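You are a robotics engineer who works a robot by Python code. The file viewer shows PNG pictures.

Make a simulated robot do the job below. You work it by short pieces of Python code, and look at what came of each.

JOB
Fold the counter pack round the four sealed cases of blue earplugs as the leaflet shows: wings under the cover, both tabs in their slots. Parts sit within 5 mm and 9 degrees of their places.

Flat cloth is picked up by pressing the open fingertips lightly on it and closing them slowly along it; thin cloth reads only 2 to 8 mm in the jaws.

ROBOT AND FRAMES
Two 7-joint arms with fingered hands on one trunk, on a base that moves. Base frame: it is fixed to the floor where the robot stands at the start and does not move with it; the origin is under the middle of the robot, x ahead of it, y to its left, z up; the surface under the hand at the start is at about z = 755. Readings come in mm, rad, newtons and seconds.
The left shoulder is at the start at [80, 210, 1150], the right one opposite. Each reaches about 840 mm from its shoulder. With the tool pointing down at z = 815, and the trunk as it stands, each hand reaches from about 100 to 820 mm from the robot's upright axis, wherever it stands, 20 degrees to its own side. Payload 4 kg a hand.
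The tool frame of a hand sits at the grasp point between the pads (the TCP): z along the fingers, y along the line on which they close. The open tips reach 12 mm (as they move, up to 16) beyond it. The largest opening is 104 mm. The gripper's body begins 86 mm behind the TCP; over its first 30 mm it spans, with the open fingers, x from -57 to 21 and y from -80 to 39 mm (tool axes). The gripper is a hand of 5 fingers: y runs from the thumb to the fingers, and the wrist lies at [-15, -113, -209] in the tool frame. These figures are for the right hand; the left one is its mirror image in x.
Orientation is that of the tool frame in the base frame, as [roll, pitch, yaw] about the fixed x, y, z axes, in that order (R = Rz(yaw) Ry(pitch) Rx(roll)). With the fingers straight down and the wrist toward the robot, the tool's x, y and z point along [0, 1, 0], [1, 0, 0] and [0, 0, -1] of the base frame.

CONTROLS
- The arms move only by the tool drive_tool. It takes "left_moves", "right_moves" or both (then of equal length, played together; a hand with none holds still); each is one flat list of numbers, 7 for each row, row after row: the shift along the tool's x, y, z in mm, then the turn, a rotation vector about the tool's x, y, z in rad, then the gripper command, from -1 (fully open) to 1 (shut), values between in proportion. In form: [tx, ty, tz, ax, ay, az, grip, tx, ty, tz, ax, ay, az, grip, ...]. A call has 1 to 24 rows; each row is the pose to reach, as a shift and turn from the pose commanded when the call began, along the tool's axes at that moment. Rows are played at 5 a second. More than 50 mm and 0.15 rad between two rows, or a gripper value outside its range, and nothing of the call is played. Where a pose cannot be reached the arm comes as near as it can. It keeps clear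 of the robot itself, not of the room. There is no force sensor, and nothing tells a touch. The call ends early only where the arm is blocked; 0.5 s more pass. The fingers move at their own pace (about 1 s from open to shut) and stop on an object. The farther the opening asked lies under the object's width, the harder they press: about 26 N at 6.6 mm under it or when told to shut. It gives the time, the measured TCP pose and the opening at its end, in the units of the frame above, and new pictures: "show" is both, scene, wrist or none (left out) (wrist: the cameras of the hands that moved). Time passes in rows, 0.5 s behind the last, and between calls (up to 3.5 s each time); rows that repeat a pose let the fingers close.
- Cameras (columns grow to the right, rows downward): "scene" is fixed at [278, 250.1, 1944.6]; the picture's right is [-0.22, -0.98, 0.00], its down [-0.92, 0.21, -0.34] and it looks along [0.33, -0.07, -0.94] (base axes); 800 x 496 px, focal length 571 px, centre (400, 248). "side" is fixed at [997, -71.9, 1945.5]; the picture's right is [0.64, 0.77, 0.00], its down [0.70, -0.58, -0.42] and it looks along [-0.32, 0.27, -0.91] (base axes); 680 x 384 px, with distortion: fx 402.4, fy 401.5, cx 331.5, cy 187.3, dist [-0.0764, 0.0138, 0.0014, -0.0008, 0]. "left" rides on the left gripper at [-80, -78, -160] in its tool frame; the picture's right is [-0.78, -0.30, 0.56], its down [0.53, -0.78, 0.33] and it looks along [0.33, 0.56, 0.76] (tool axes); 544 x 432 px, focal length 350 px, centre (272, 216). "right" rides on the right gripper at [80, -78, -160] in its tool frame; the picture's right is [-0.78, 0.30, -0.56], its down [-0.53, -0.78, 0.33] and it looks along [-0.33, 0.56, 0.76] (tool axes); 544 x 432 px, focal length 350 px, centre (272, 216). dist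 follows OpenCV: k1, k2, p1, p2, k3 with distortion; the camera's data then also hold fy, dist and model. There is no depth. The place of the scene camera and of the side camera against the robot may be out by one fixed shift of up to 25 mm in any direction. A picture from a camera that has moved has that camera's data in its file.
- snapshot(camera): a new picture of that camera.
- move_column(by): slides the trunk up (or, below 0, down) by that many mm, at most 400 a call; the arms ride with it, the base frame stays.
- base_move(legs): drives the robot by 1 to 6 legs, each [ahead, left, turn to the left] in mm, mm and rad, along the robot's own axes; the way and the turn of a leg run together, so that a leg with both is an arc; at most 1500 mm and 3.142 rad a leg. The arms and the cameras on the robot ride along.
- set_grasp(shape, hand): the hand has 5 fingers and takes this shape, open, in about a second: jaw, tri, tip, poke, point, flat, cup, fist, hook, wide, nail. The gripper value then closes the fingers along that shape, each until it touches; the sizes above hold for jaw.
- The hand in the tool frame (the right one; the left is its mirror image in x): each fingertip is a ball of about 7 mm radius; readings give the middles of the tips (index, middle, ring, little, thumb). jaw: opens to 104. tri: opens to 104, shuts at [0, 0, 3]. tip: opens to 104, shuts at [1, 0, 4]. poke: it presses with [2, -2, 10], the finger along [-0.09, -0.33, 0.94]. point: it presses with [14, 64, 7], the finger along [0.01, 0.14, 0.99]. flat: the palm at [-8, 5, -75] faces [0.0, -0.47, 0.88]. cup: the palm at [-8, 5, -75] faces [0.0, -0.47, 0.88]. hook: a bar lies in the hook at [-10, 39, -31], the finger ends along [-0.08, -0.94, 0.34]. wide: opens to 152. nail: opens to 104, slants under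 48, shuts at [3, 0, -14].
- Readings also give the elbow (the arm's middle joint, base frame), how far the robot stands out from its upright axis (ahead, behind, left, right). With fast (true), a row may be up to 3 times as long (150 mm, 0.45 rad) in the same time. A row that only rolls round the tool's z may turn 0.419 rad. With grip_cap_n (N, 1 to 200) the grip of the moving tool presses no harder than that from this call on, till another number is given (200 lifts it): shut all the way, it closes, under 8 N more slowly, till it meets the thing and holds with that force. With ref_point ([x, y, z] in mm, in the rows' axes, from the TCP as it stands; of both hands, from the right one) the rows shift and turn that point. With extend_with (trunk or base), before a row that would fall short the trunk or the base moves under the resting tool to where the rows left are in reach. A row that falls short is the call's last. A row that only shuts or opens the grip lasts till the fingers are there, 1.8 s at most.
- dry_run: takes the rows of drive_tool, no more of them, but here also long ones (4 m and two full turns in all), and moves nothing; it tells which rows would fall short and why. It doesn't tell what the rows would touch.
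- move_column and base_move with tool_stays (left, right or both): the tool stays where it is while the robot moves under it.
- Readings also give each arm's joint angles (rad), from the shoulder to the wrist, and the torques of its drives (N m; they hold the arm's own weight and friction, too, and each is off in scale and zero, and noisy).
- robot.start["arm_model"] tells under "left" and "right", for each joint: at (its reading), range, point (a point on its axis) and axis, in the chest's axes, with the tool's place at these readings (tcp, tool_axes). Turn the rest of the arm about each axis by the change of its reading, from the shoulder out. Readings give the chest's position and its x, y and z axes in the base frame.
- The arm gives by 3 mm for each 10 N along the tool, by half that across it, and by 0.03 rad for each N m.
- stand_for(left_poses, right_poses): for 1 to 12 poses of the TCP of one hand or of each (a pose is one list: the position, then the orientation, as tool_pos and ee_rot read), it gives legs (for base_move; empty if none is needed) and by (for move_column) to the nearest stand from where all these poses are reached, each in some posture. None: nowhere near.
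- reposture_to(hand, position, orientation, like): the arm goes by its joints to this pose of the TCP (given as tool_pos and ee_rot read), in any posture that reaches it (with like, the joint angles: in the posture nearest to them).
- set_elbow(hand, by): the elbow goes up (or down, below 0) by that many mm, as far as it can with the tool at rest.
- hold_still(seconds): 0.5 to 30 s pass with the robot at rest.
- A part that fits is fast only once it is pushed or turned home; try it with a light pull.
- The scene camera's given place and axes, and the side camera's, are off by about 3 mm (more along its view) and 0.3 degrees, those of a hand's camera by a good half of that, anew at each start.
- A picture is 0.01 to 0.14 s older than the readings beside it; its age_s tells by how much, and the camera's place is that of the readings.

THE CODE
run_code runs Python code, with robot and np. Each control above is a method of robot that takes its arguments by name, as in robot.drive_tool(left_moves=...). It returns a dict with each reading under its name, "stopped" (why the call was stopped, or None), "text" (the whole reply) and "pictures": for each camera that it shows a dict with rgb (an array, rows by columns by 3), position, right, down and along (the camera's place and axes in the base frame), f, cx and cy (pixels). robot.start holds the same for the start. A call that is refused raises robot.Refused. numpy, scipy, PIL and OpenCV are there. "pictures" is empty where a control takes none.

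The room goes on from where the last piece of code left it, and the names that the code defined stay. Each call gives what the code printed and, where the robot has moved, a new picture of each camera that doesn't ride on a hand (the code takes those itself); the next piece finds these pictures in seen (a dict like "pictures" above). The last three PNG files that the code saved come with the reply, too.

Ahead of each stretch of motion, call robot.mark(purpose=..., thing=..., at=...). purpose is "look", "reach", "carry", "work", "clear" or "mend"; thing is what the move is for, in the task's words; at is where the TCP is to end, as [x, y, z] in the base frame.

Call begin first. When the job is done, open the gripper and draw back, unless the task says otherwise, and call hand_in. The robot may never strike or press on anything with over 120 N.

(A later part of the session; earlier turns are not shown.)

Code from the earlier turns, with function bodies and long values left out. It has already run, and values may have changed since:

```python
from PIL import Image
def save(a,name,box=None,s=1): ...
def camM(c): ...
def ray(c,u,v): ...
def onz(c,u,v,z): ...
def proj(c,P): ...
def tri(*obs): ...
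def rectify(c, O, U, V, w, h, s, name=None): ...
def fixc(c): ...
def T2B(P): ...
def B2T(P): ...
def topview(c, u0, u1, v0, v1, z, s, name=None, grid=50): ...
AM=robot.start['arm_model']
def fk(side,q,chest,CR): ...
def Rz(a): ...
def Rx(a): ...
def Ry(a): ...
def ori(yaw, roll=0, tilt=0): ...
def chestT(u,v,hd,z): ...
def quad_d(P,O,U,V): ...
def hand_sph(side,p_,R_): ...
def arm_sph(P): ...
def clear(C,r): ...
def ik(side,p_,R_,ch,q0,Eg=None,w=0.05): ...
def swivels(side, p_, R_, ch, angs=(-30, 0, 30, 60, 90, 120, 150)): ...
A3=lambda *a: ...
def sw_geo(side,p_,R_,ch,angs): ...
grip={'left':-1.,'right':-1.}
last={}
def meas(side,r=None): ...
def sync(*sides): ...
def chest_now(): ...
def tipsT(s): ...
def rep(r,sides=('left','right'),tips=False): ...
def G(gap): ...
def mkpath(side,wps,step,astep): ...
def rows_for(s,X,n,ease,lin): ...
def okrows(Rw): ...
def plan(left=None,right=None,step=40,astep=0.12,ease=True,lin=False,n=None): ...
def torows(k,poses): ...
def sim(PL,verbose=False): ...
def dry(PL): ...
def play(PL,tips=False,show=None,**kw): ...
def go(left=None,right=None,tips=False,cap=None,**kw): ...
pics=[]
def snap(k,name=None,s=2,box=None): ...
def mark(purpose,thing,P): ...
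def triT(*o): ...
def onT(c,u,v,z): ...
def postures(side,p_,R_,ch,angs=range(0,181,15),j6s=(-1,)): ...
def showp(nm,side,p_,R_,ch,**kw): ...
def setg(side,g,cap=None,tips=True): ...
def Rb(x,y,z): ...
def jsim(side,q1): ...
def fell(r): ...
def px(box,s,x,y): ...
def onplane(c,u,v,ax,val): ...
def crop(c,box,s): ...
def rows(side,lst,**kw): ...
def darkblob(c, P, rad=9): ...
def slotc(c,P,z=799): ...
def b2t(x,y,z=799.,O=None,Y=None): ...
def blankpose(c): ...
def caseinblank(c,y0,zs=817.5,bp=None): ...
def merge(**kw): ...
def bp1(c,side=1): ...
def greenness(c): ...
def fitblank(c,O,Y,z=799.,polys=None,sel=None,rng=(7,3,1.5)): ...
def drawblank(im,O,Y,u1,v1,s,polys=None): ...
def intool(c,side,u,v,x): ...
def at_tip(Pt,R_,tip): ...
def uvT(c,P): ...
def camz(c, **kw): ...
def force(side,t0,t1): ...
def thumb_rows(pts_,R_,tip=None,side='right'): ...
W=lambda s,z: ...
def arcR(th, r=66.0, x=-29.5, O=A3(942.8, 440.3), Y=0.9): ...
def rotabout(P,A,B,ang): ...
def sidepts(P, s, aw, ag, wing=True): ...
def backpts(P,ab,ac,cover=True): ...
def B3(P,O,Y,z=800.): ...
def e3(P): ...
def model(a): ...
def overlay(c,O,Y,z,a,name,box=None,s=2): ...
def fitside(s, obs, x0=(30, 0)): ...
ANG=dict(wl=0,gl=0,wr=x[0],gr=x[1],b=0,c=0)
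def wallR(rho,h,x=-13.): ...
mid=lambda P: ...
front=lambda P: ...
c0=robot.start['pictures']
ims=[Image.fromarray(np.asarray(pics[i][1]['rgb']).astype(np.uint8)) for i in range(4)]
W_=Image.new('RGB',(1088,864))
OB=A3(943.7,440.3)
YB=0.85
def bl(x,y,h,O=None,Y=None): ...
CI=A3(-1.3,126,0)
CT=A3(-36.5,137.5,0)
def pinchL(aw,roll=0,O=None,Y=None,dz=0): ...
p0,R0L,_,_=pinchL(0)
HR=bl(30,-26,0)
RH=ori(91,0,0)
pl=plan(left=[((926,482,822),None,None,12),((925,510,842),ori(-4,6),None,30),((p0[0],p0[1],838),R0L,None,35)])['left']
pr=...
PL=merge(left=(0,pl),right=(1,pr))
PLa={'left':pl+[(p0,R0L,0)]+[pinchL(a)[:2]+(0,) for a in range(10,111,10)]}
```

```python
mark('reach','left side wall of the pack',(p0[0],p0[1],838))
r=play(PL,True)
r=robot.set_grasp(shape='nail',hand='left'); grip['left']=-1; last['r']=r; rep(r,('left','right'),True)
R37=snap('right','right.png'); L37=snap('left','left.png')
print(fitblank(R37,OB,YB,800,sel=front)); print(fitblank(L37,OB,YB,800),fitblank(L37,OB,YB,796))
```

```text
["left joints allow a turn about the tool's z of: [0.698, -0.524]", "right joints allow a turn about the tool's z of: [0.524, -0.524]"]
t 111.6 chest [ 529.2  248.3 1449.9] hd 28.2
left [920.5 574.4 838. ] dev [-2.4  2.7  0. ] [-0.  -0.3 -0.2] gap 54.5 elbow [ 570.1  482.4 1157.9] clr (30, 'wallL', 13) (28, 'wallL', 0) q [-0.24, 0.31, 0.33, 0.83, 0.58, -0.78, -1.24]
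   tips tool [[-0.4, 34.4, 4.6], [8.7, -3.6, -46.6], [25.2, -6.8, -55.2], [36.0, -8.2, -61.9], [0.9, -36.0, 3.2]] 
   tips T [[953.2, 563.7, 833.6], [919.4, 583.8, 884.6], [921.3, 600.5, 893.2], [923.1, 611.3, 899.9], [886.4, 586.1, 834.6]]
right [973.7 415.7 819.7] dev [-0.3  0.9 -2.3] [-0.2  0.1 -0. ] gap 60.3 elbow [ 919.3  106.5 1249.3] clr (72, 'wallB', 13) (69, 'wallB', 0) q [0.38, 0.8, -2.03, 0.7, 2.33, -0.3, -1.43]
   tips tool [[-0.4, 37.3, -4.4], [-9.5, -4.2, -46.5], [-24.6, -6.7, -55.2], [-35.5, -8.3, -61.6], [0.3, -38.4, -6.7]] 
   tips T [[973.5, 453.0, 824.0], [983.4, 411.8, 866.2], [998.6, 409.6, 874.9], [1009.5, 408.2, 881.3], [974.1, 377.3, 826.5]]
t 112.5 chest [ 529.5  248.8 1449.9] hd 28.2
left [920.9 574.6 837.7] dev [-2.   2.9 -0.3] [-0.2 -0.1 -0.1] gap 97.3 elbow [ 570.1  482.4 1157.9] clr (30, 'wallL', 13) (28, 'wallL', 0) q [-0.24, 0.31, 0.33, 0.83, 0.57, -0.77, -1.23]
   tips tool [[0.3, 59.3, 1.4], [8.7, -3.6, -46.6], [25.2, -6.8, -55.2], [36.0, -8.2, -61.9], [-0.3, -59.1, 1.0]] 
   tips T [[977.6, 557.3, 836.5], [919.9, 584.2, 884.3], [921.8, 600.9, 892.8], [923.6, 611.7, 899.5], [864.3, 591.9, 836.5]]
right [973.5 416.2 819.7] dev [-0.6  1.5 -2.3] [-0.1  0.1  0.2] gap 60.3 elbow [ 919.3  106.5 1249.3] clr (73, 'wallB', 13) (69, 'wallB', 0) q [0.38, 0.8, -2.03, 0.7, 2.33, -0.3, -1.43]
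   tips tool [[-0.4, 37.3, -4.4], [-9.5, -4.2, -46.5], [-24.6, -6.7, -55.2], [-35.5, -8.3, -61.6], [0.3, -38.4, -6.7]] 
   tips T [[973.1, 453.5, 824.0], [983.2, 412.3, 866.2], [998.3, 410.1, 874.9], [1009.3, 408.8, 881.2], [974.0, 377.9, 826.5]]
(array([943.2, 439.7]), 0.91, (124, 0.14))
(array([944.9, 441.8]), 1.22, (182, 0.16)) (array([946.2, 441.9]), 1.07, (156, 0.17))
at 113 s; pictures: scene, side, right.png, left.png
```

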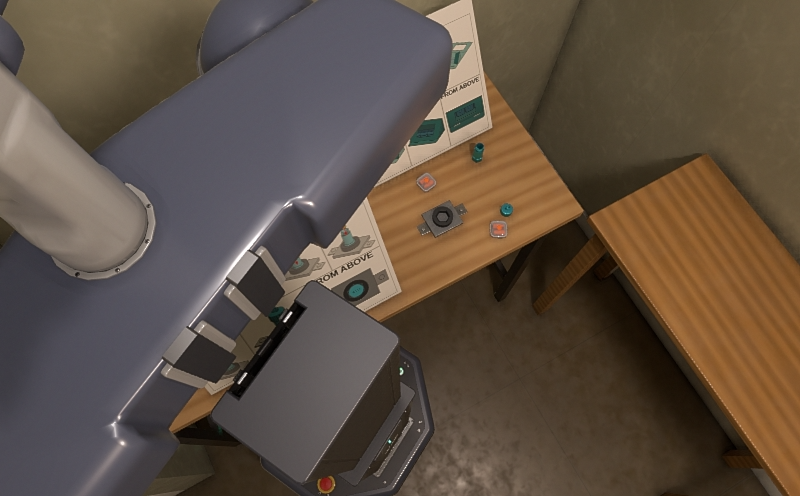

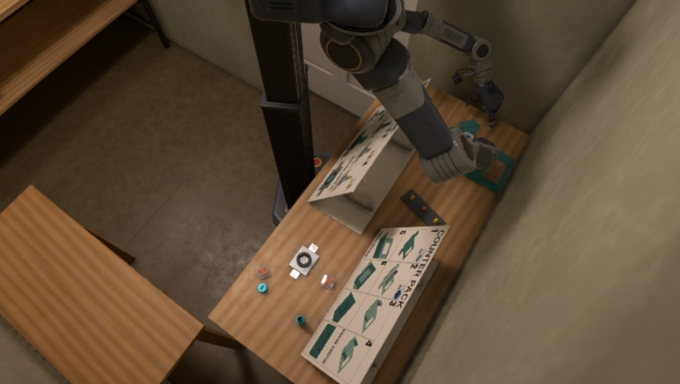

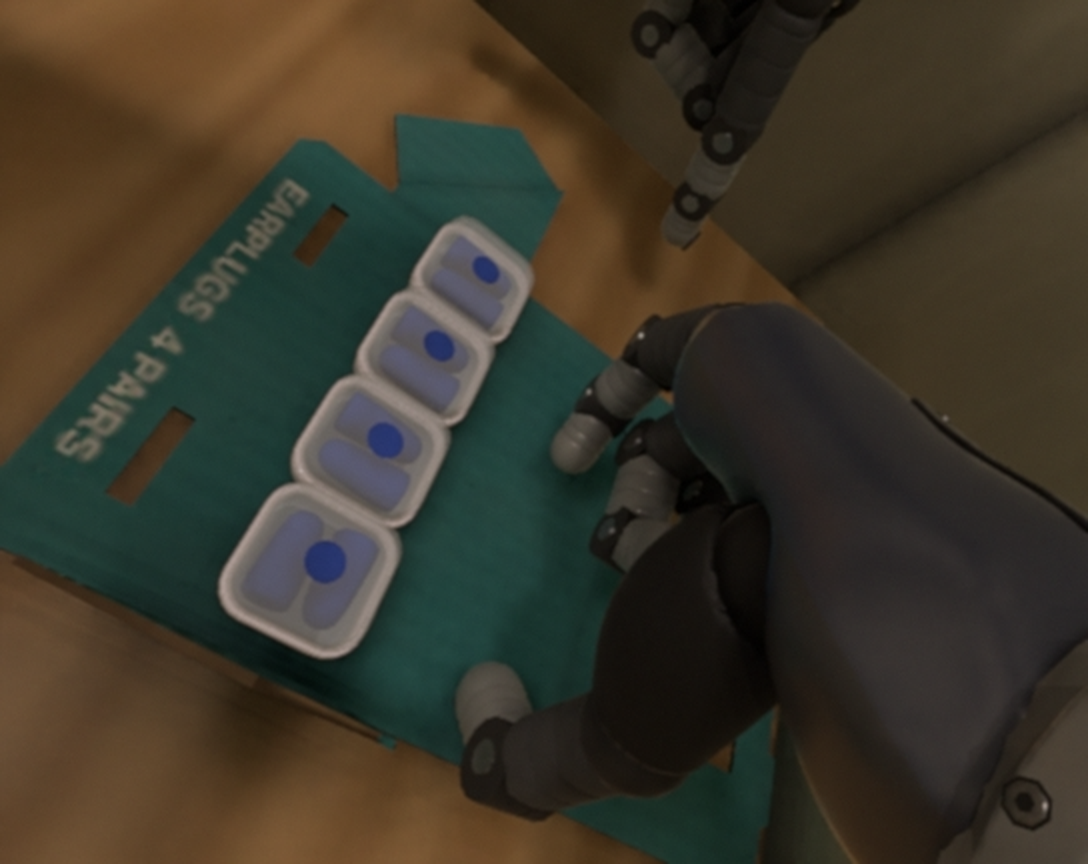

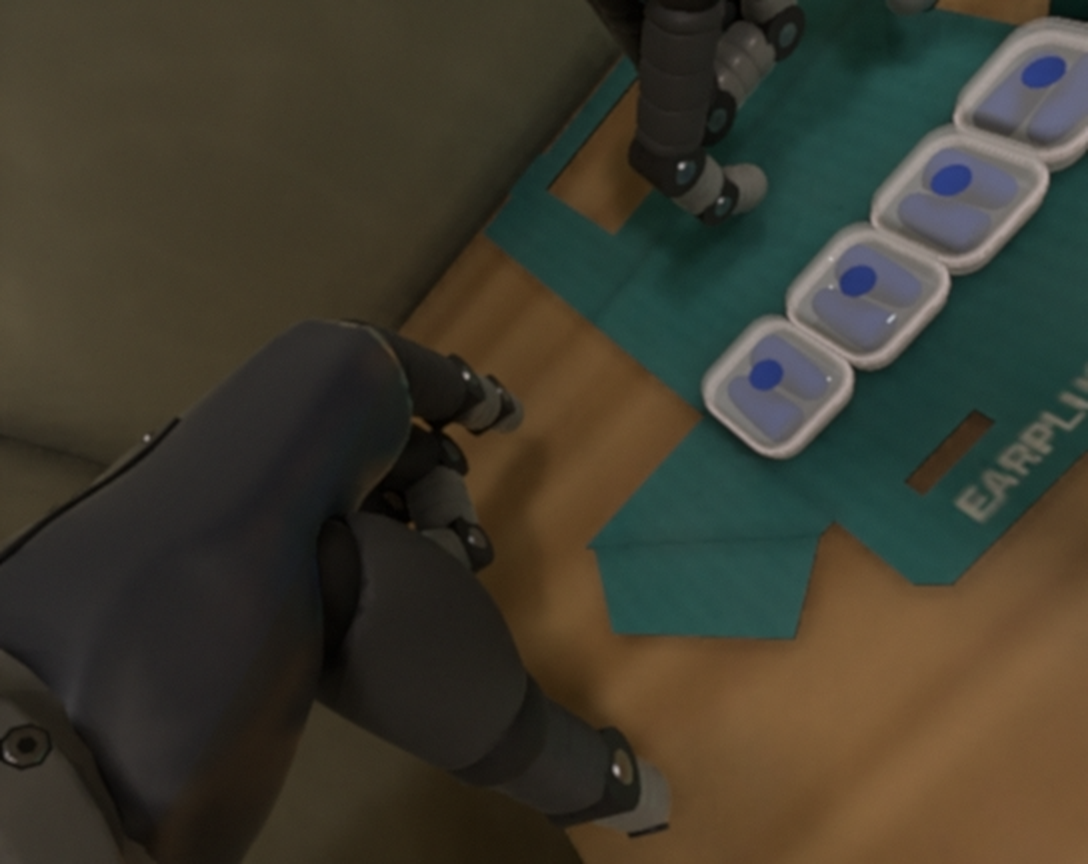

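```python
OL=A3(945.2,441.6); YL=1.15
p0,R0L,_,_=pinchL(0,0,OL,YL); print(p0)
RH=ori(91,0,-2)
mark('reach','left side wall of the pack',(p0[0],p0[1],804))
pr=rows('right',[(bl(30,-26,13),RH),(bl(30,-26,6),RH),(bl(30,-26,1.5),RH),(bl(30,-26,-2),RH)])
pl=rows('left',[((p0[0],p0[1],832),R0L,G(75)),((p0[0],p0[1],822),R0L,G(52)),((p0[0],p0[1],812),R0L,G(47)),((p0[0],p0[1],804),R0L,G(47))])
t0=last['r']['right_drive torques'] if 'right_drive torques' in last['r'] else None
print([k for k in last['r'].keys()])
r=play({'left':pl,'right':pr},True)
R38=snap('right','right.png'); L38=snap('left','left.png')
print(fitblank(R38,OB,YB,800,sel=front)); print(fitblank(L38,OB,YB,800),fitblank(L38,OB,YB,796))
```

```text
[923.7 572.9 794.5]
['stopped', 'text', 'clock', 'left_tool_pos', 'left_ee_rot', 'left_finger_gap', 'left_shape', 'left_fingertips', 'left_joint angles', 'left_joint torques', 'left_elbow', 'right_tool_pos', 'right_ee_rot', 'right_finger_gap', 'right_shape', 'right_fingertips', 'right_joint angles', 'right_joint torques', 'right_elbow', 'trunk travel left (down, up)', 'robot x, y, heading', 'stands out', 'chest position', 'chest axes', 'pictures']
["left joints allow a turn about the tool's z of: [0.524, -0.349]", "right joints allow a turn about the tool's z of: [0.698, -0.349]"]
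t 114.5 chest [ 525.3  245.1 1449.8] hd 28.2
left [922.6 574.3 805.7] dev [-1.   1.4  1.7] [-0.2 -0.3  0.2] gap 48.9 elbow [ 594.4  488.1 1167.6] clr (33, 'wallL', 13) (29, 'wallL', 0) q [-0.23, 0.4, 0.4, 0.59, 0.62, -0.67, -1.4]
   tips tool [[-0.9, 30.6, -13.7], [8.7, -3.6, -46.6], [24.7, -6.5, -56.1], [36.9, -8.1, -62.0], [0.1, -32.4, -11.9]] 
   tips T [[951.6, 564.7, 819.6], [921.5, 583.9, 852.3], [923.3, 600.1, 861.7], [925.2, 612.2, 867.6], [891.6, 583.8, 817.4]]
right [974.6 416.  804.6] dev [0.5 1.3 6.6] [-1.3  0.  -0.4] gap 59.3 elbow [ 899.6  113.3 1227.4] clr (71, 'wallB', 13) (69, 'wallB', 0) q [0.33, 0.72, -1.86, 0.56, 2.34, -0.37, -1.57]
   tips tool [[-0.4, 37.3, -4.4], [-9.5, -4.2, -46.5], [-24.6, -6.7, -55.2], [-35.5, -8.3, -61.6], [0.7, -38.8, -6.9]] 
   tips T [[974.6, 453.3, 809.4], [984.2, 411.4, 851.0], [999.3, 409.0, 859.7], [1010.2, 407.4, 866.1], [974.3, 377.2, 811.1]]
(array([943.7, 439.8]), 0.78, (122, 0.17))
(array([945.7, 443.4]), 1.25, (153, 0.14)) (array([946.8, 443.7]), 0.91, (150, 0.19))
at 115 s; pictures: scene, side, right.png, left.png
```

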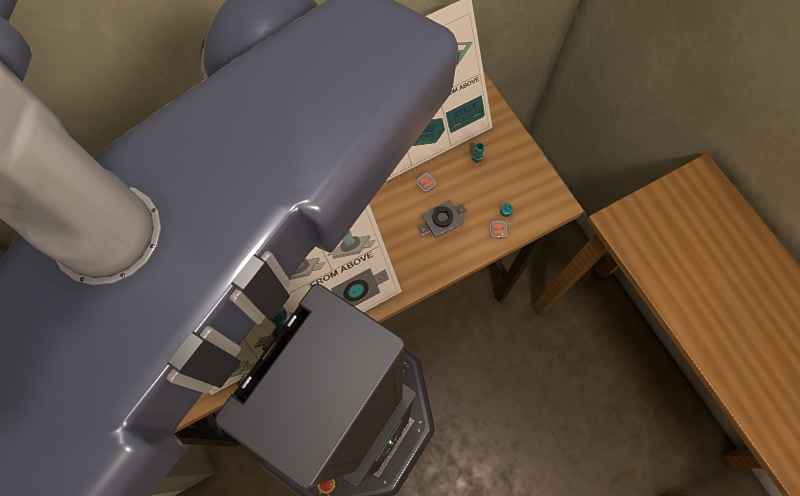

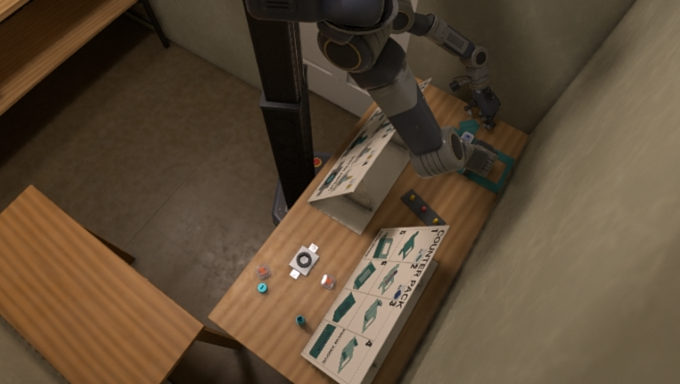

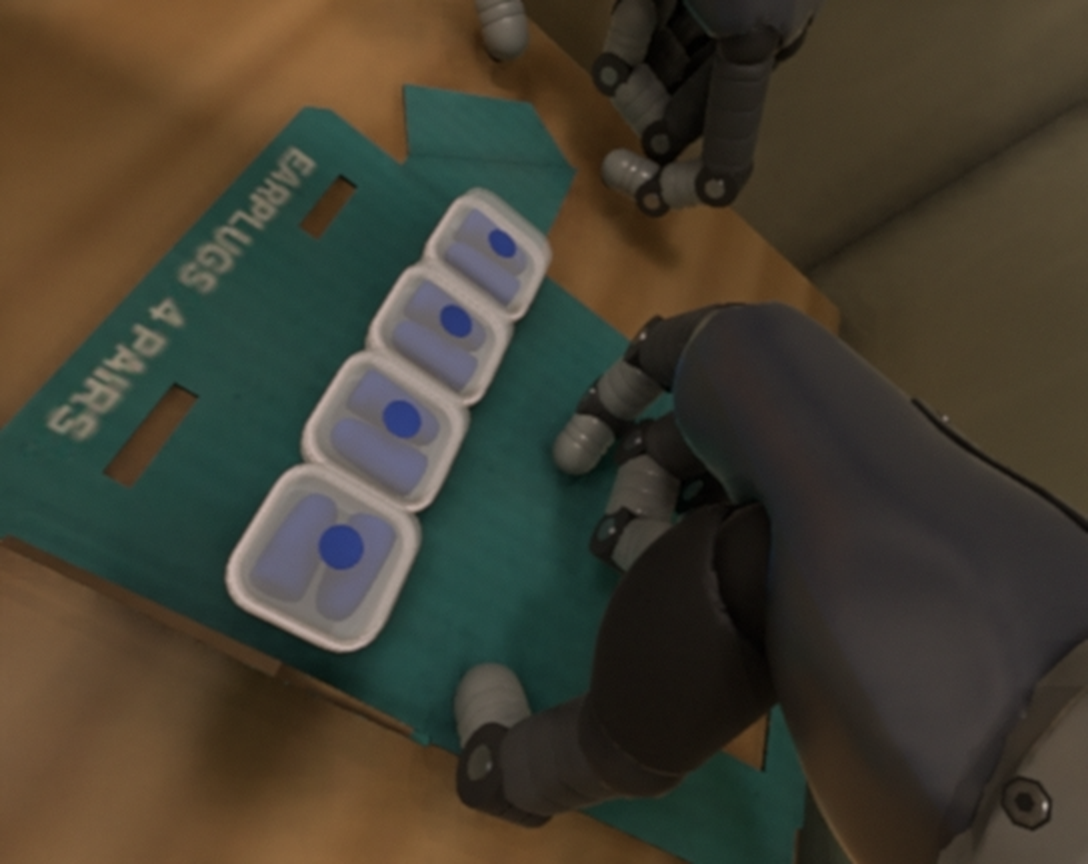

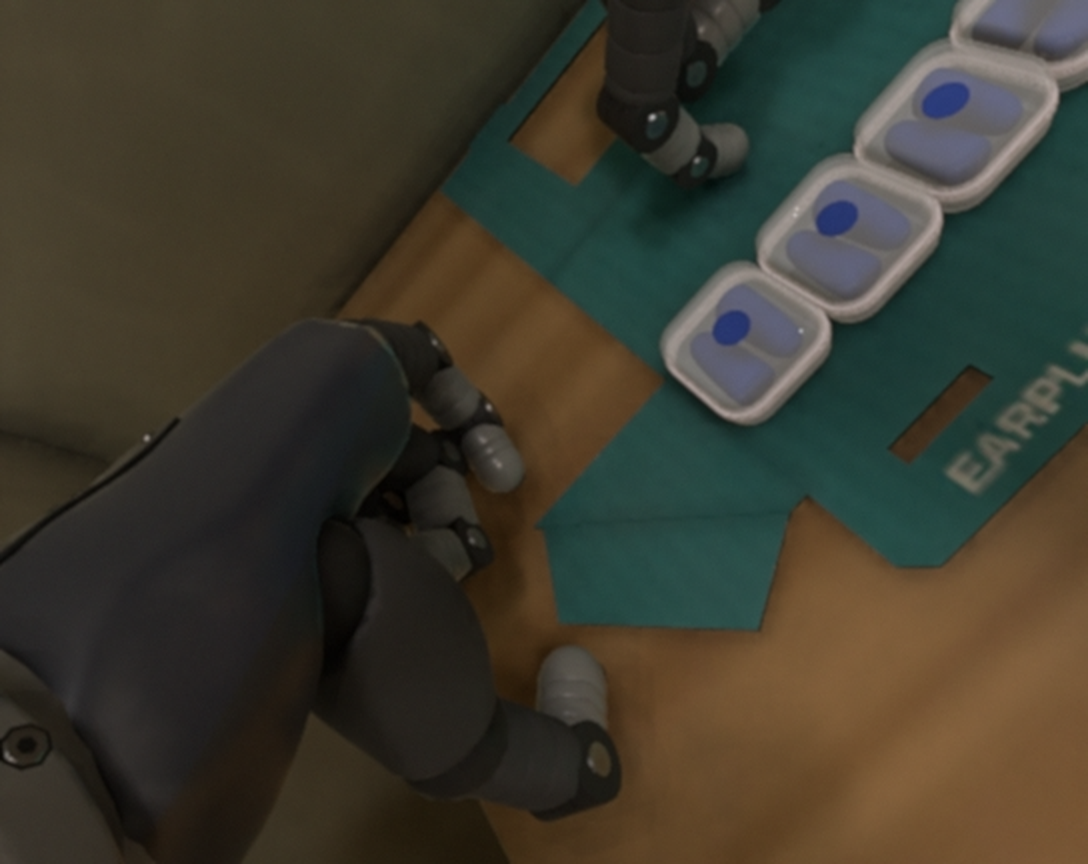

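```python
tl=tipsT('left')
print(proj(L38,T2B(tl[[0,4]]))*2+1, proj(R38,T2B(tl[[0,4]]))*2+1)
def inb(P,O,Y): return Rz(-Y)[:2,:2]@(P[:2]-O)
for nm,uv,z in (('index',(621,166),tl[0,2]),('thumb',(505,37),tl[4,2])):
    print(nm,'R',inb(onT(R38,uv[0]/2-.5,uv[1]/2-.5,z),A3(943.7,439.8),0.8))
for nm,uv,z in (('index',(499,467),tl[0,2]),('thumb',(572,678),tl[4,2])):
    P=onT(L38,uv[0]/2-.5,uv[1]/2-.5,z); print(nm,'L',P,inb(P,A3(945.7,443.4),1.25),inb(P,A3(946.8,443.7),0.91))
for nm,uv in (('top',(539,525)),('tip',(560,624)),('near',(759,630))):
    print(nm,onT(L38,uv[0]/2-.5,uv[1]/2-.5,800),onT(L38,uv[0]/2-.5,uv[1]/2-.5,797))
for nm,uv in (('top',(577,172)),('tip',(532,102)),('near',(405,86))):
    P=onT(R38,uv[0]/2-.5,uv[1]/2-.5,800);print(nm,P,inb(P,A3(943.7,439.8),0.8))
save(R38,'a.png',(180,0,400,140),5); save(L38,'b.png',(190,170,420,420),4)
```

```text
[[504.6 457.5]
 [577.1 675.9]] [[624.1 169.6]
 [509.4  32.3]]
index R [  8.  125.2]
thumb R [-50.4 140.6]
index L [950.8 567.7 819.6] [  7.8 124.1] [  6.  123.9]
thumb L [892.1 585.2 817.4] [-50.5 142.9] [-52.4 142.4]
top [941.  574.9 800. ] [943.1 575.8 797. ]
tip [913.5 587.  800. ] [915.1 588.2 797. ]
near [875.5 547.4 800. ] [876.4 547.9 797. ]
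top [941.2 572.6 800. ] [ -0.6 132.9]
tip [912.7 587.6 800. ] [-29.  148.3]
near [874.5 545.1 800. ] [-67.7 106.2]
at 115 s; pictures: a.png, b.png
```

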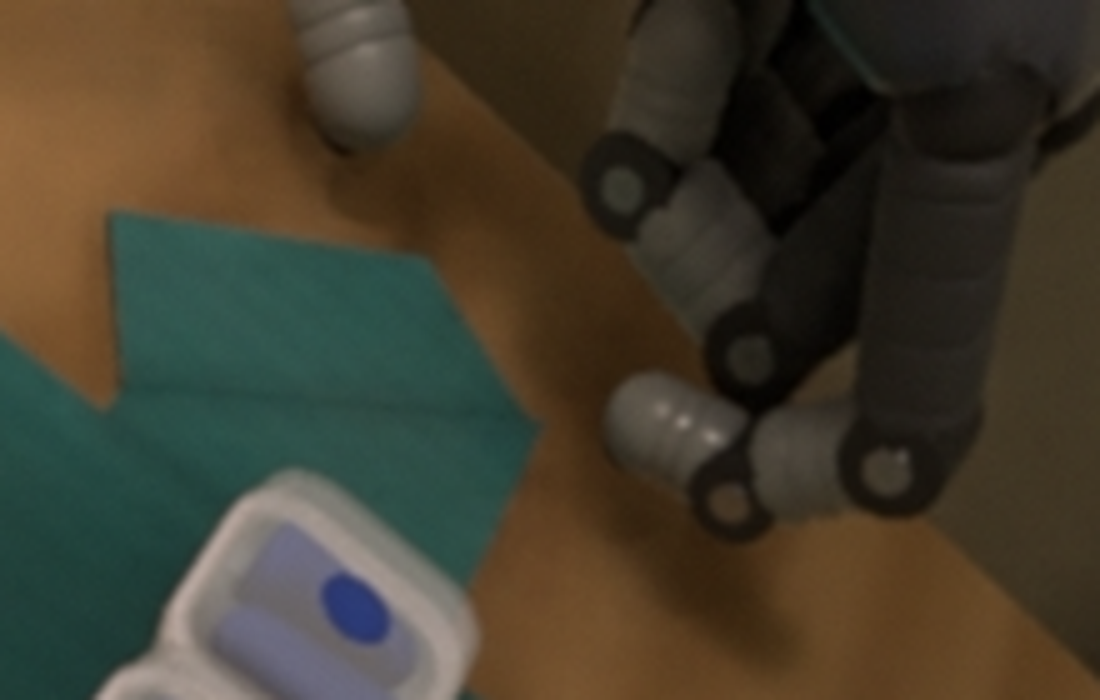

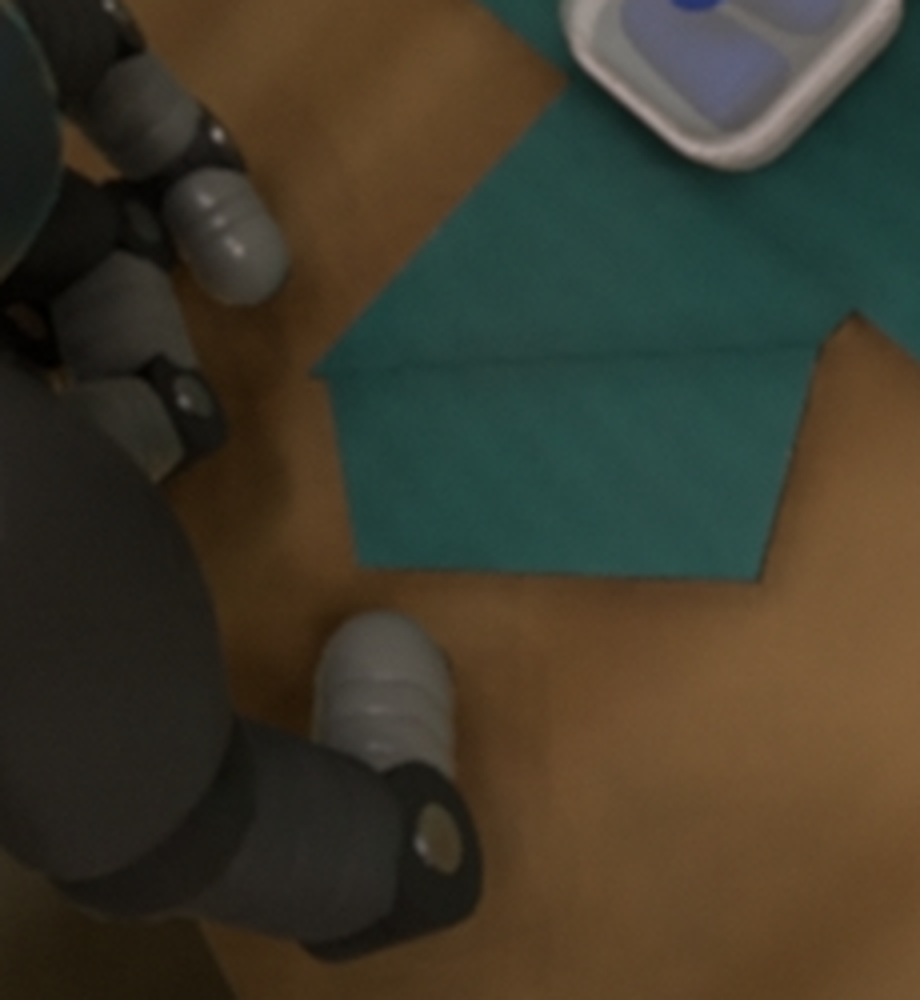

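```python
mark('reach','left side wall of the pack',(926,573.2,791))
tq0=last['r']['left_joint torques']
r=play({'left':rows('left',[((926,573.2,801),),((926,573.2,795),),((926,573.2,791.5),)])},True)
print(force('left',tq0,last['r']['left_joint torques']))
R39=snap('right'); L39=snap('left')
print(fitblank(R39,OB,YB,800,sel=front)); print(fitblank(L39,OL,YL,800),fitblank(L39,OL,YL,796))
save(R39,'a.png',(180,0,400,140),5); save(L39,'b.png',(190,170,420,420),4)
```

```text
["left joints allow a turn about the tool's z of: [0.349, -0.349]"]
t 115.6 chest [ 524.7  246.2 1450.1] hd 28.2
left [927.2 573.9 794.5] dev [1.2 0.7 3. ] [-0.1 -0.3  0.2] gap 46.5 elbow [ 608.8  494.6 1171.6] clr (32, 'wallL', 13) (30, 'wallL', 0) q [-0.2, 0.45, 0.4, 0.47, 0.65, -0.61, -1.47]
   tips tool [[-0.9, 30.6, -13.7], [8.6, -2.5, -47.3], [24.7, -6.5, -56.1], [36.9, -8.1, -62.0], [-1.0, -31.0, -15.0]] 
   tips T [[956.2, 564.2, 808.4], [927.0, 582.9, 841.8], [927.8, 599.5, 850.6], [929.8, 611.7, 856.5], [897.1, 581.9, 809.3]]
[-1.   0.9  1.6]
(array([943.6, 439.8]), 1.17, (116, 0.14))
(array([944.9, 442.4]), 1.26, (149, 0.16)) (array([945.9, 442.7]), 0.93, (146, 0.23))
at 116 s; pictures: scene, side, a.png, b.png
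```

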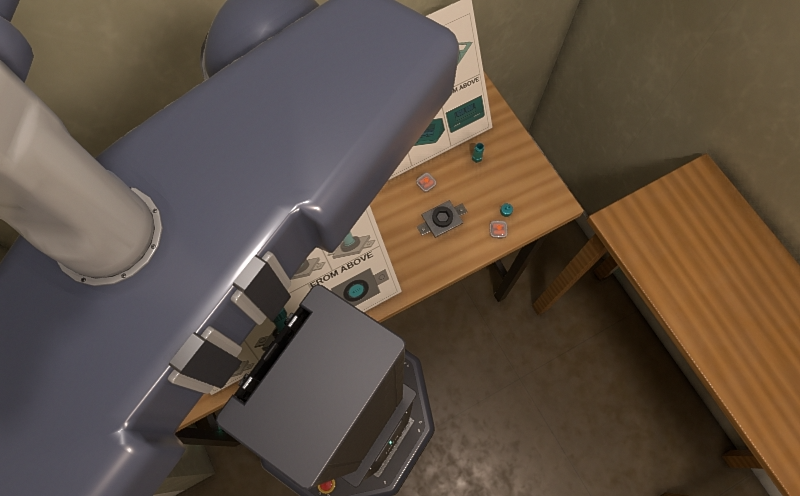

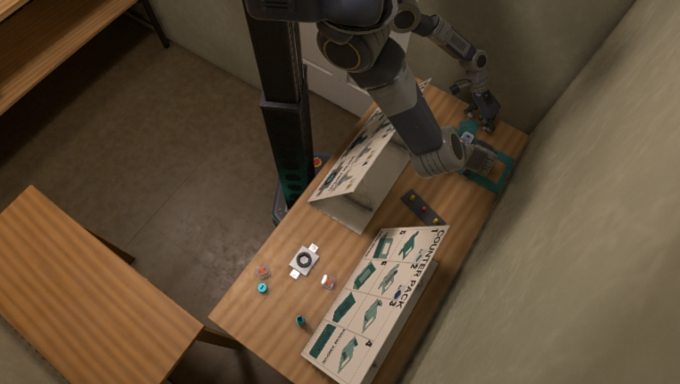

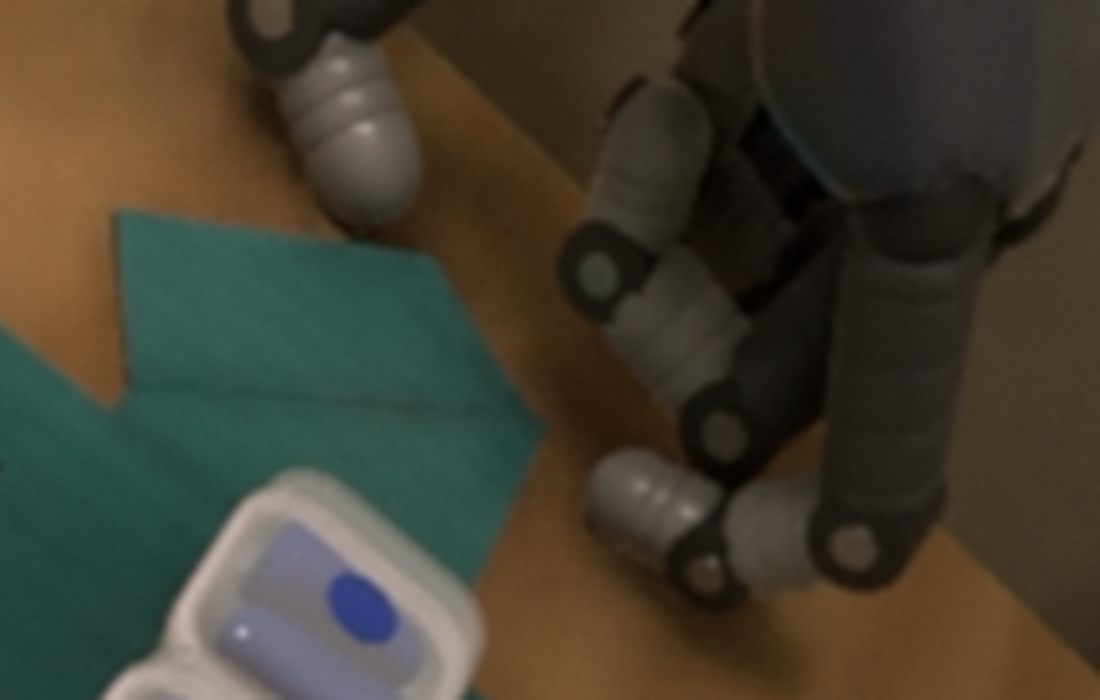

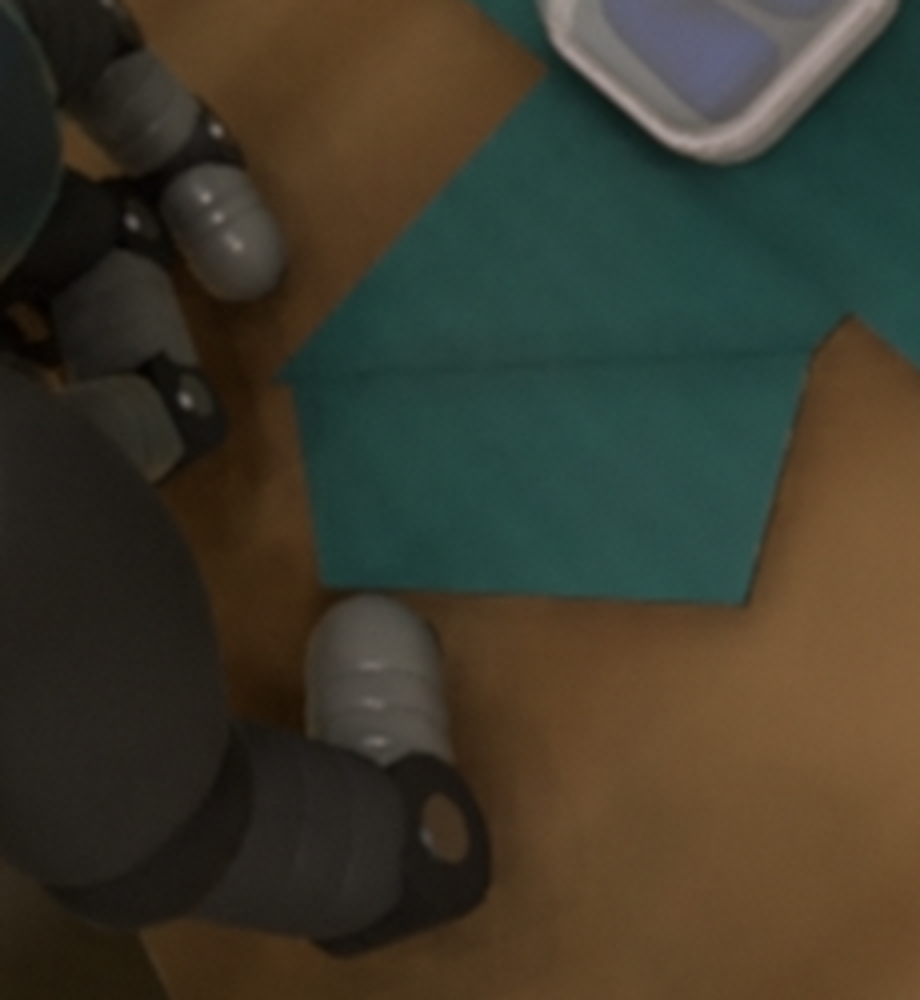

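```python
mark('work','left side wall of the pack',(924,573.5,790))
r=play({'left':rows('left',[((924,573.6,790),)])},True)
print(force('left',tq0,last['r']['left_joint torques']))
r=setg('left',1.0,6)
print(force('left',tq0,last['r']['left_joint torques']))
R40=snap('right'); L40=snap('left')
print(fitblank(R40,OB,YB,800,sel=front)); print(fitblank(L40,OL,YL,800),fitblank(L40,OL,YL,796))
save(R40,'a.png',(180,0,400,140),5); save(L40,'b.png',(190,170,420,420),4)
```

```text
["left joints allow a turn about the tool's z of: [0.349, -0.349]"]
t 116.3 chest [ 524.9  245.8 1450.4] hd 28.2
left [924.1 573.3 794.3] dev [ 0.1 -0.3  4.3] [-0.1 -0.4  0.2] gap 46.4 elbow [ 608.5  495.5 1171.2] clr (31, 'wallL', 13) (30, 'wallL', 0) q [-0.2, 0.45, 0.4, 0.48, 0.65, -0.61, -1.48]
   tips tool [[-0.9, 31.0, -13.4], [8.6, -2.5, -47.3], [24.7, -6.5, -56.1], [36.9, -8.1, -62.0], [-1.7, -30.7, -15.0]] 
   tips T [[953.4, 563.5, 807.9], [923.9, 582.4, 841.6], [924.6, 599.0, 850.3], [926.6, 611.1, 856.2], [894.1, 580.6, 809.1]]
[ 2.6 -1.   3.7]
["left joints allow a turn about the tool's z of: [0.349, -0.349]"]
t 117.0 chest [ 524.5  246.2 1450.4] hd 28.2
left [924.2 575.2 792.5] dev [0.2 1.6 2.5] [ 0.  -0.2  0.1] gap 37.4 elbow [ 608.5  495.5 1171.2] clr (31, 'wallL', 13) (29, 'wallL', 0) q [-0.2, 0.45, 0.4, 0.47, 0.66, -0.61, -1.48]
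   tips tool [[-2.5, 24.2, -14.1], [8.6, -2.5, -47.3], [24.7, -6.5, -56.1], [36.9, -8.1, -62.0], [-1.2, -26.3, -15.4]] 
   tips T [[946.6, 565.8, 806.7], [924.2, 584.2, 839.8], [925.0, 600.7, 848.6], [926.9, 612.9, 854.5], [898.7, 581.7, 807.8]]
[1.3 0.2 3.9]
(array([944.1, 441.1]), 0.87, (123, 0.15))
(array([945.1, 442.2]), 1.28, (140, 0.23)) (array([946.6, 442.5]), 0.92, (159, 0.32))
at 117 s; pictures: scene, side, a.png, b.png
```

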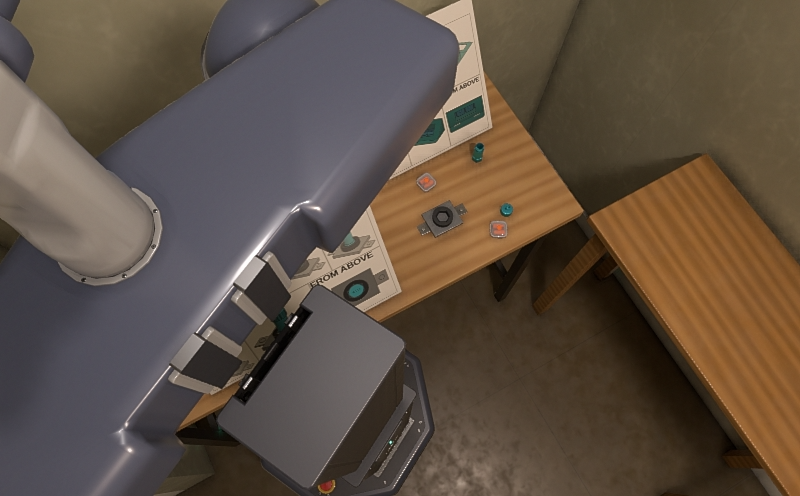

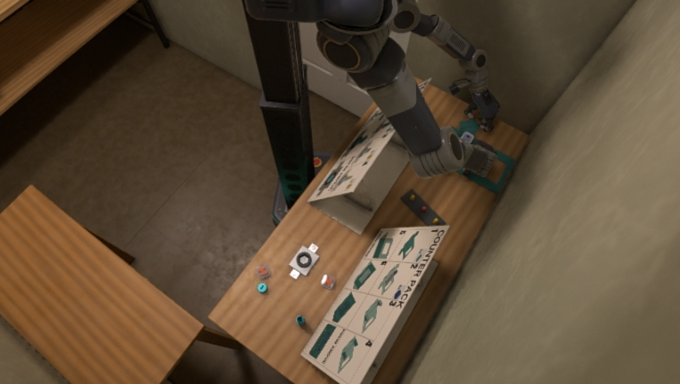

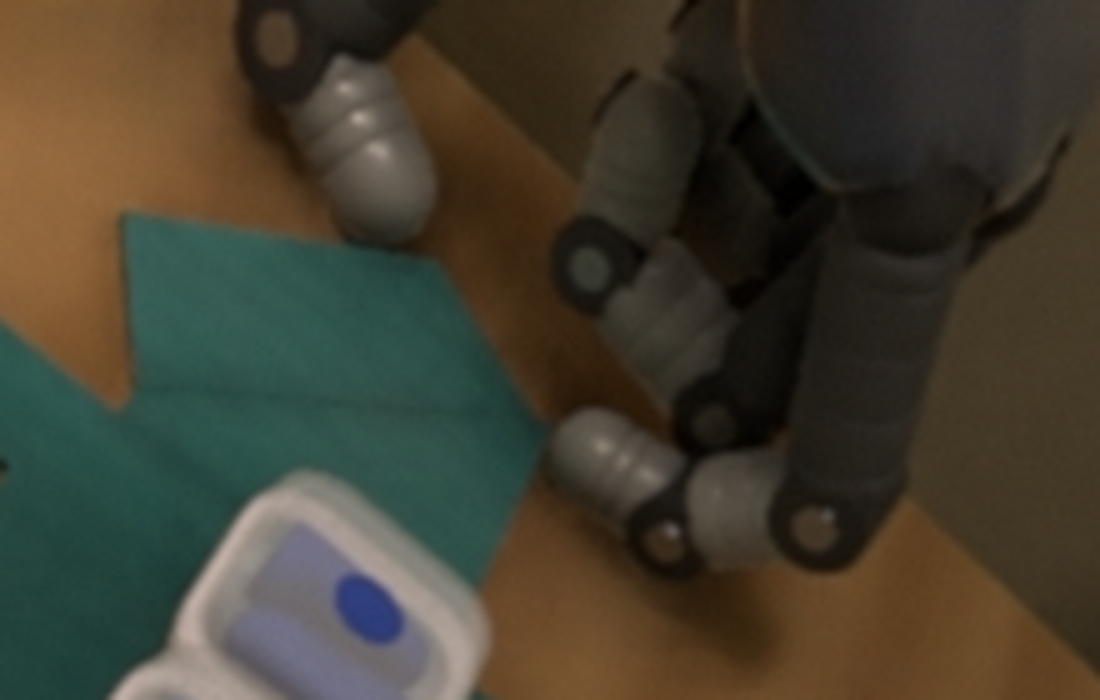

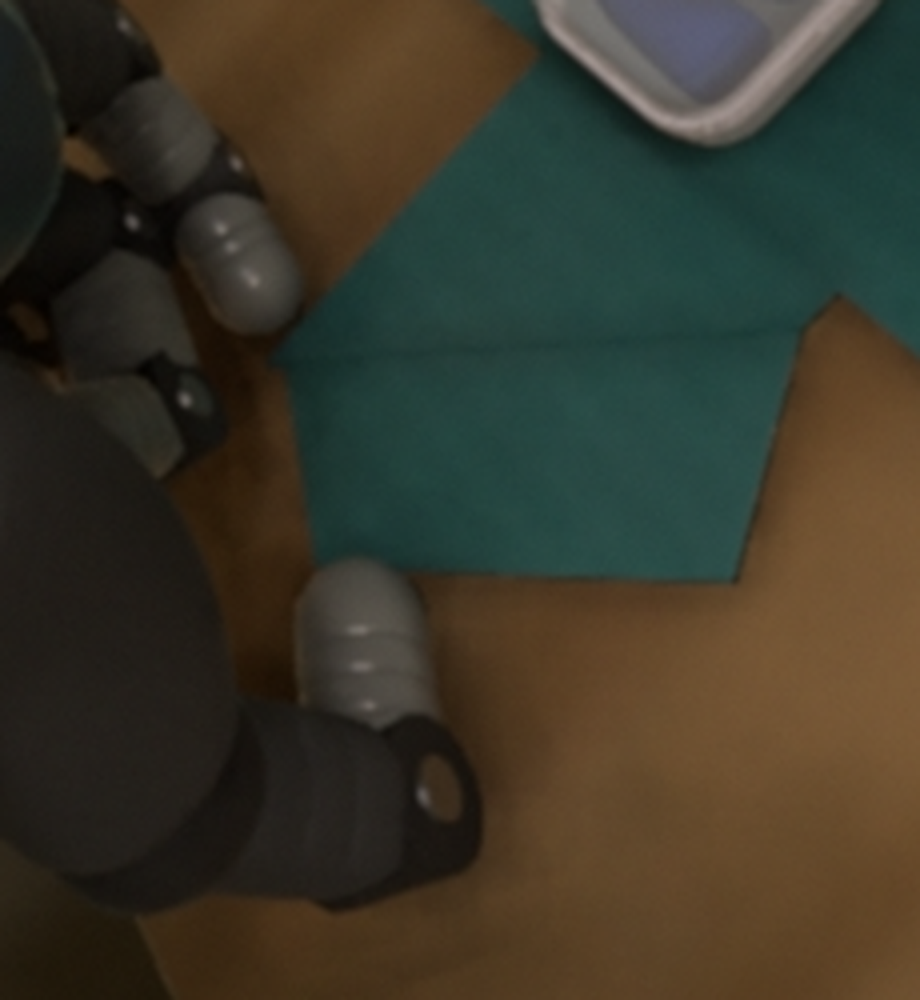

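```python
OL=A3(945.3,442.0); YL=1.05
pS=A3(924,574.2,792.5); nA=A3(-2,18.5,-7); nB=A3(-2,-20,-7)
A0=pS+R0L@nA; B0=pS+R0L@nB
h0=b2t(0,74.6,799.8,OL,YL); h1=b2t(10,74.6,799.8,OL,YL)
def arcL(aw,roll=0):
    a=rotabout(np.atleast_2d(A0),h0,h1,aw)[0]; b=rotabout(np.atleast_2d(B0),h0,h1,aw)[0]
    d=a-b; R_=ori(np.degrees(np.arctan2(d[1],d[0])),roll,np.degrees(np.arctan2(-d[2],np.hypot(*d[:2]))))
    return ((a+b)/2-R_@((nA+nB)/2),R_)
for a in (0,35,90,101): print(arcL(a)[0])
mark('work','left side wall of the pack',arcL(101)[0])
r=play({'left':rows('left',[arcL(a) for a in (3,9,17,26,35)])},True)
R41=snap('right'); L41=snap('left')
ANG.update(wr=82,gr=0,wl=35)
overlay(R41,A3(944,440.5),0.85,800,ANG,'a.png'); overlay(L41,OL,YL,799,ANG,'b.png')
```

```text
[924.  574.2 792.5]
[922.9 564.6 824.8]
[922.2 518.5 849.2]
[922.4 507.7 848.2]
["left joints allow a turn about the tool's z of: [0.524, -1.571]"]
t 118.5 chest [ 524.7  246.4 1449.9] hd 28.2
left [923.1 565.3 825.4] dev [0.2 0.7 0.6] [-0.  -0.1 -0.1] gap 30.6 elbow [ 604.2  482.6 1167.5] clr (55, 'wallL', 13) (53, 'wallL', 0) q [-0.3, 0.42, 0.33, 0.7, 0.26, -0.77, -0.91]
   tips tool [[-1.9, 21.7, -12.3], [9.2, -2.8, -57.6], [25.0, -6.2, -63.3], [36.9, -6.0, -70.6], [-1.4, -24.8, -15.3]] 
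   tips T [[945.5, 557.8, 833.7], [932.5, 572.4, 882.6], [934.0, 588.3, 888.8], [938.3, 599.5, 896.0], [901.7, 569.2, 844.8]]
at 119 s; pictures: scene, side, a.png, b.png
```

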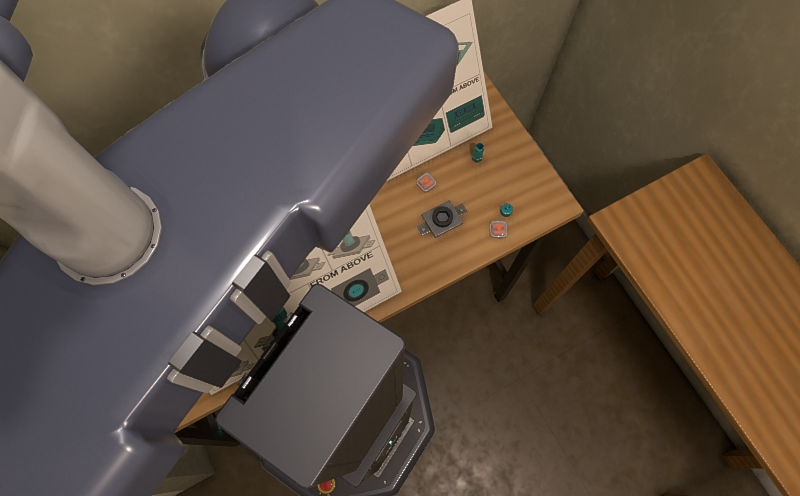

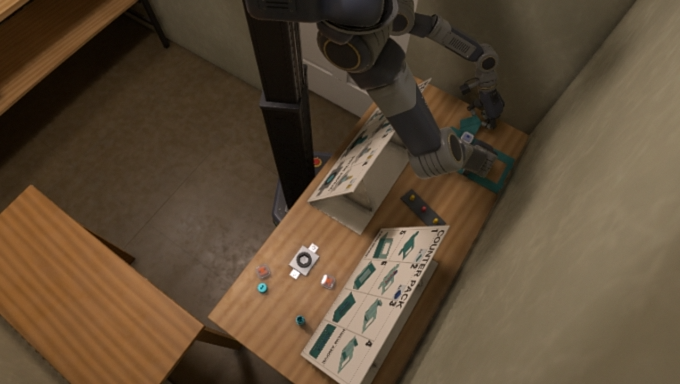

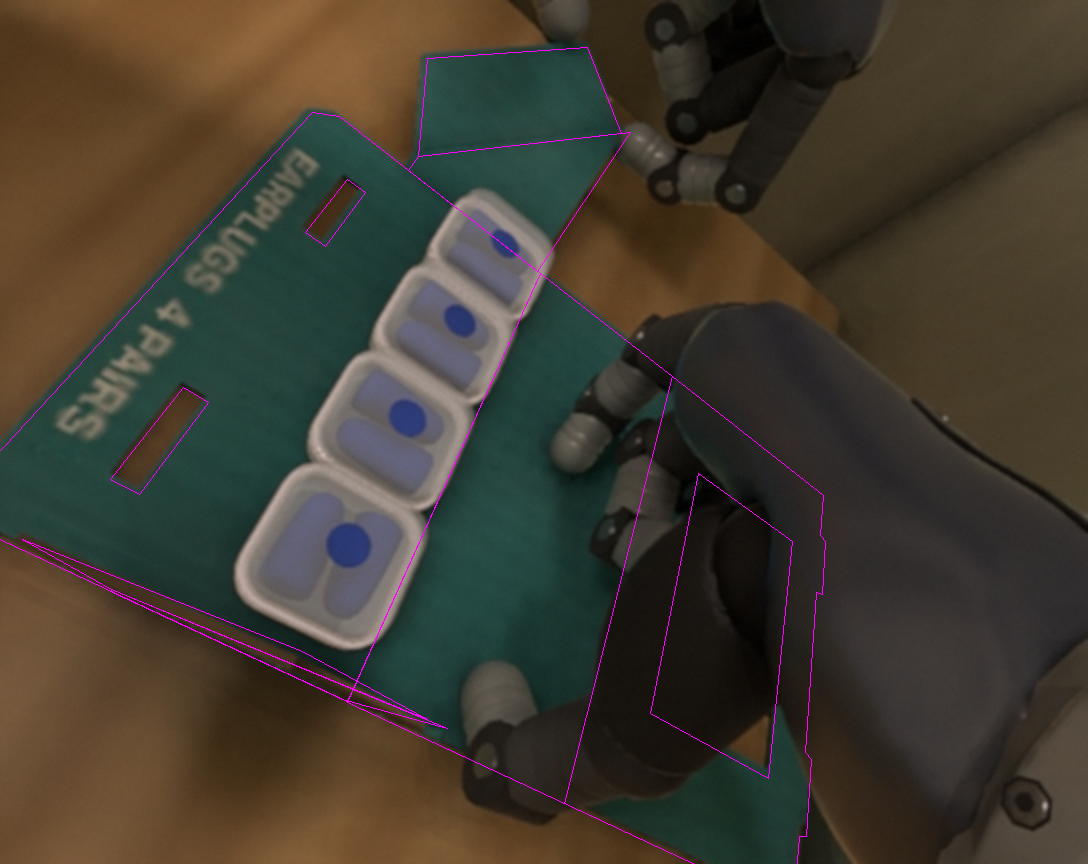

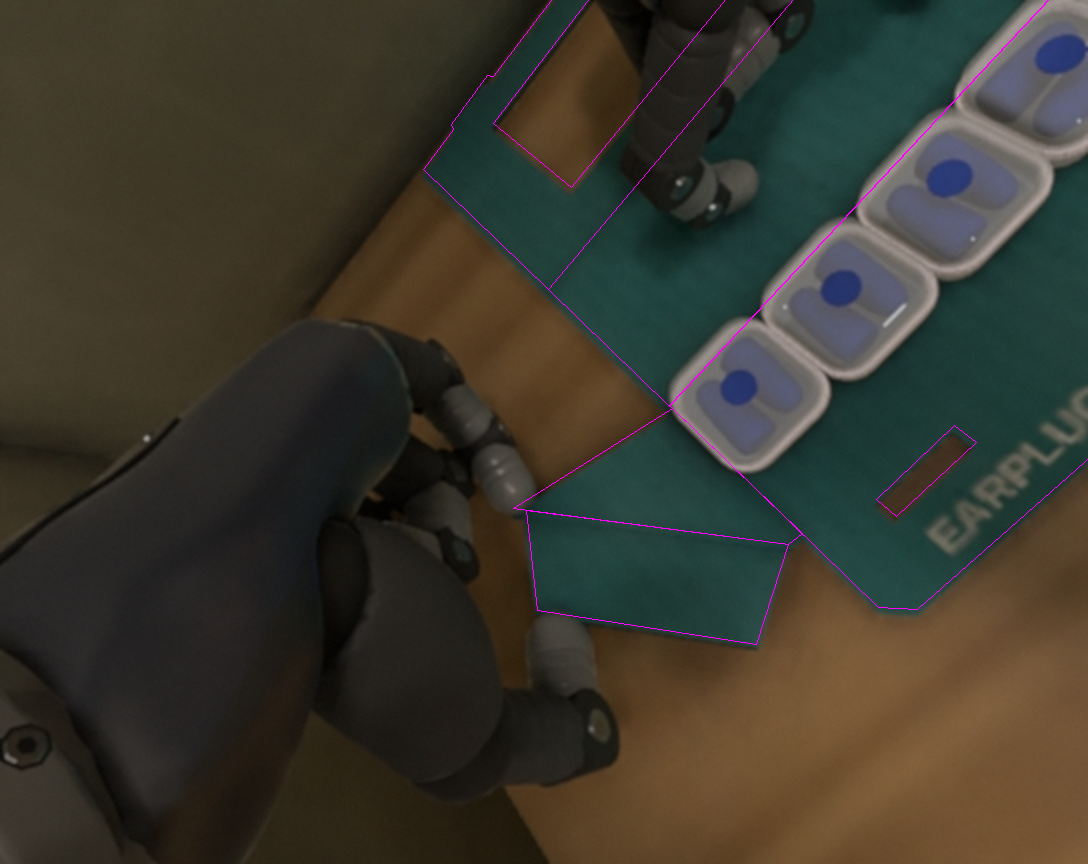

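```python
PL={'left':rows('left',[arcL(a) for a in (43,54,66,78,88,96,101)])}; sim(PL)
r=play(PL,True)
R42=snap('right'); L42=snap('left')
ANG.update(wl=101)
overlay(R42,A3(944,440.5),0.85,800,ANG,'a.png'); overlay(L42,OL,YL,799,ANG,'b.png')
bpR=fitblank(R42,OB,YB,800,sel=front); print(bpR)
for y0 in (55.5,18.5,-18.5,-55.5): print(caseinblank(R42,y0,817.5,bpR))
```

```text
sim left 7 rows arm (35, 'K', 11, 6) hand (62, 'wallL', 0, 0) err 0.0 elbow [ 594.5  458.8 1166.8] [-0.53, 0.4, 0.31, 0.83, -0.07, -0.88, -0.15]
["left joints allow a turn about the tool's z of: [0.873, -1.222]"]
t 120.7 chest [ 526.   245.7 1449.2] hd 28.2
left [921.9 507.4 850.6] dev [-0.5 -0.3  2.4] [ 0.2 -0.1 -0.1] gap 29.0 elbow [ 592.2  460.2 1166.2] clr (35, 'K', 11) (86, 'K', 0) q [-0.53, 0.39, 0.3, 0.85, -0.07, -0.9, -0.14]
   tips tool [[-1.6, 21.2, -14.1], [8.8, -1.7, -58.7], [24.4, -4.8, -64.7], [37.2, -4.7, -72.0], [-1.2, -23.2, -15.1]] 
   tips T [[946.4, 507.7, 857.6], [937.3, 517.2, 907.1], [934.9, 532.7, 913.8], [936.2, 545.6, 920.8], [904.5, 504.7, 872.0]]
(array([942.8, 440.8]), 1.25, (118, 0.11))
[-18.   52.6]
[-19.3  17.7]
[-19.9 -17.4]
[-18.7 -52.5]
at 121 s; pictures: scene, side, a.png, b.png
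```

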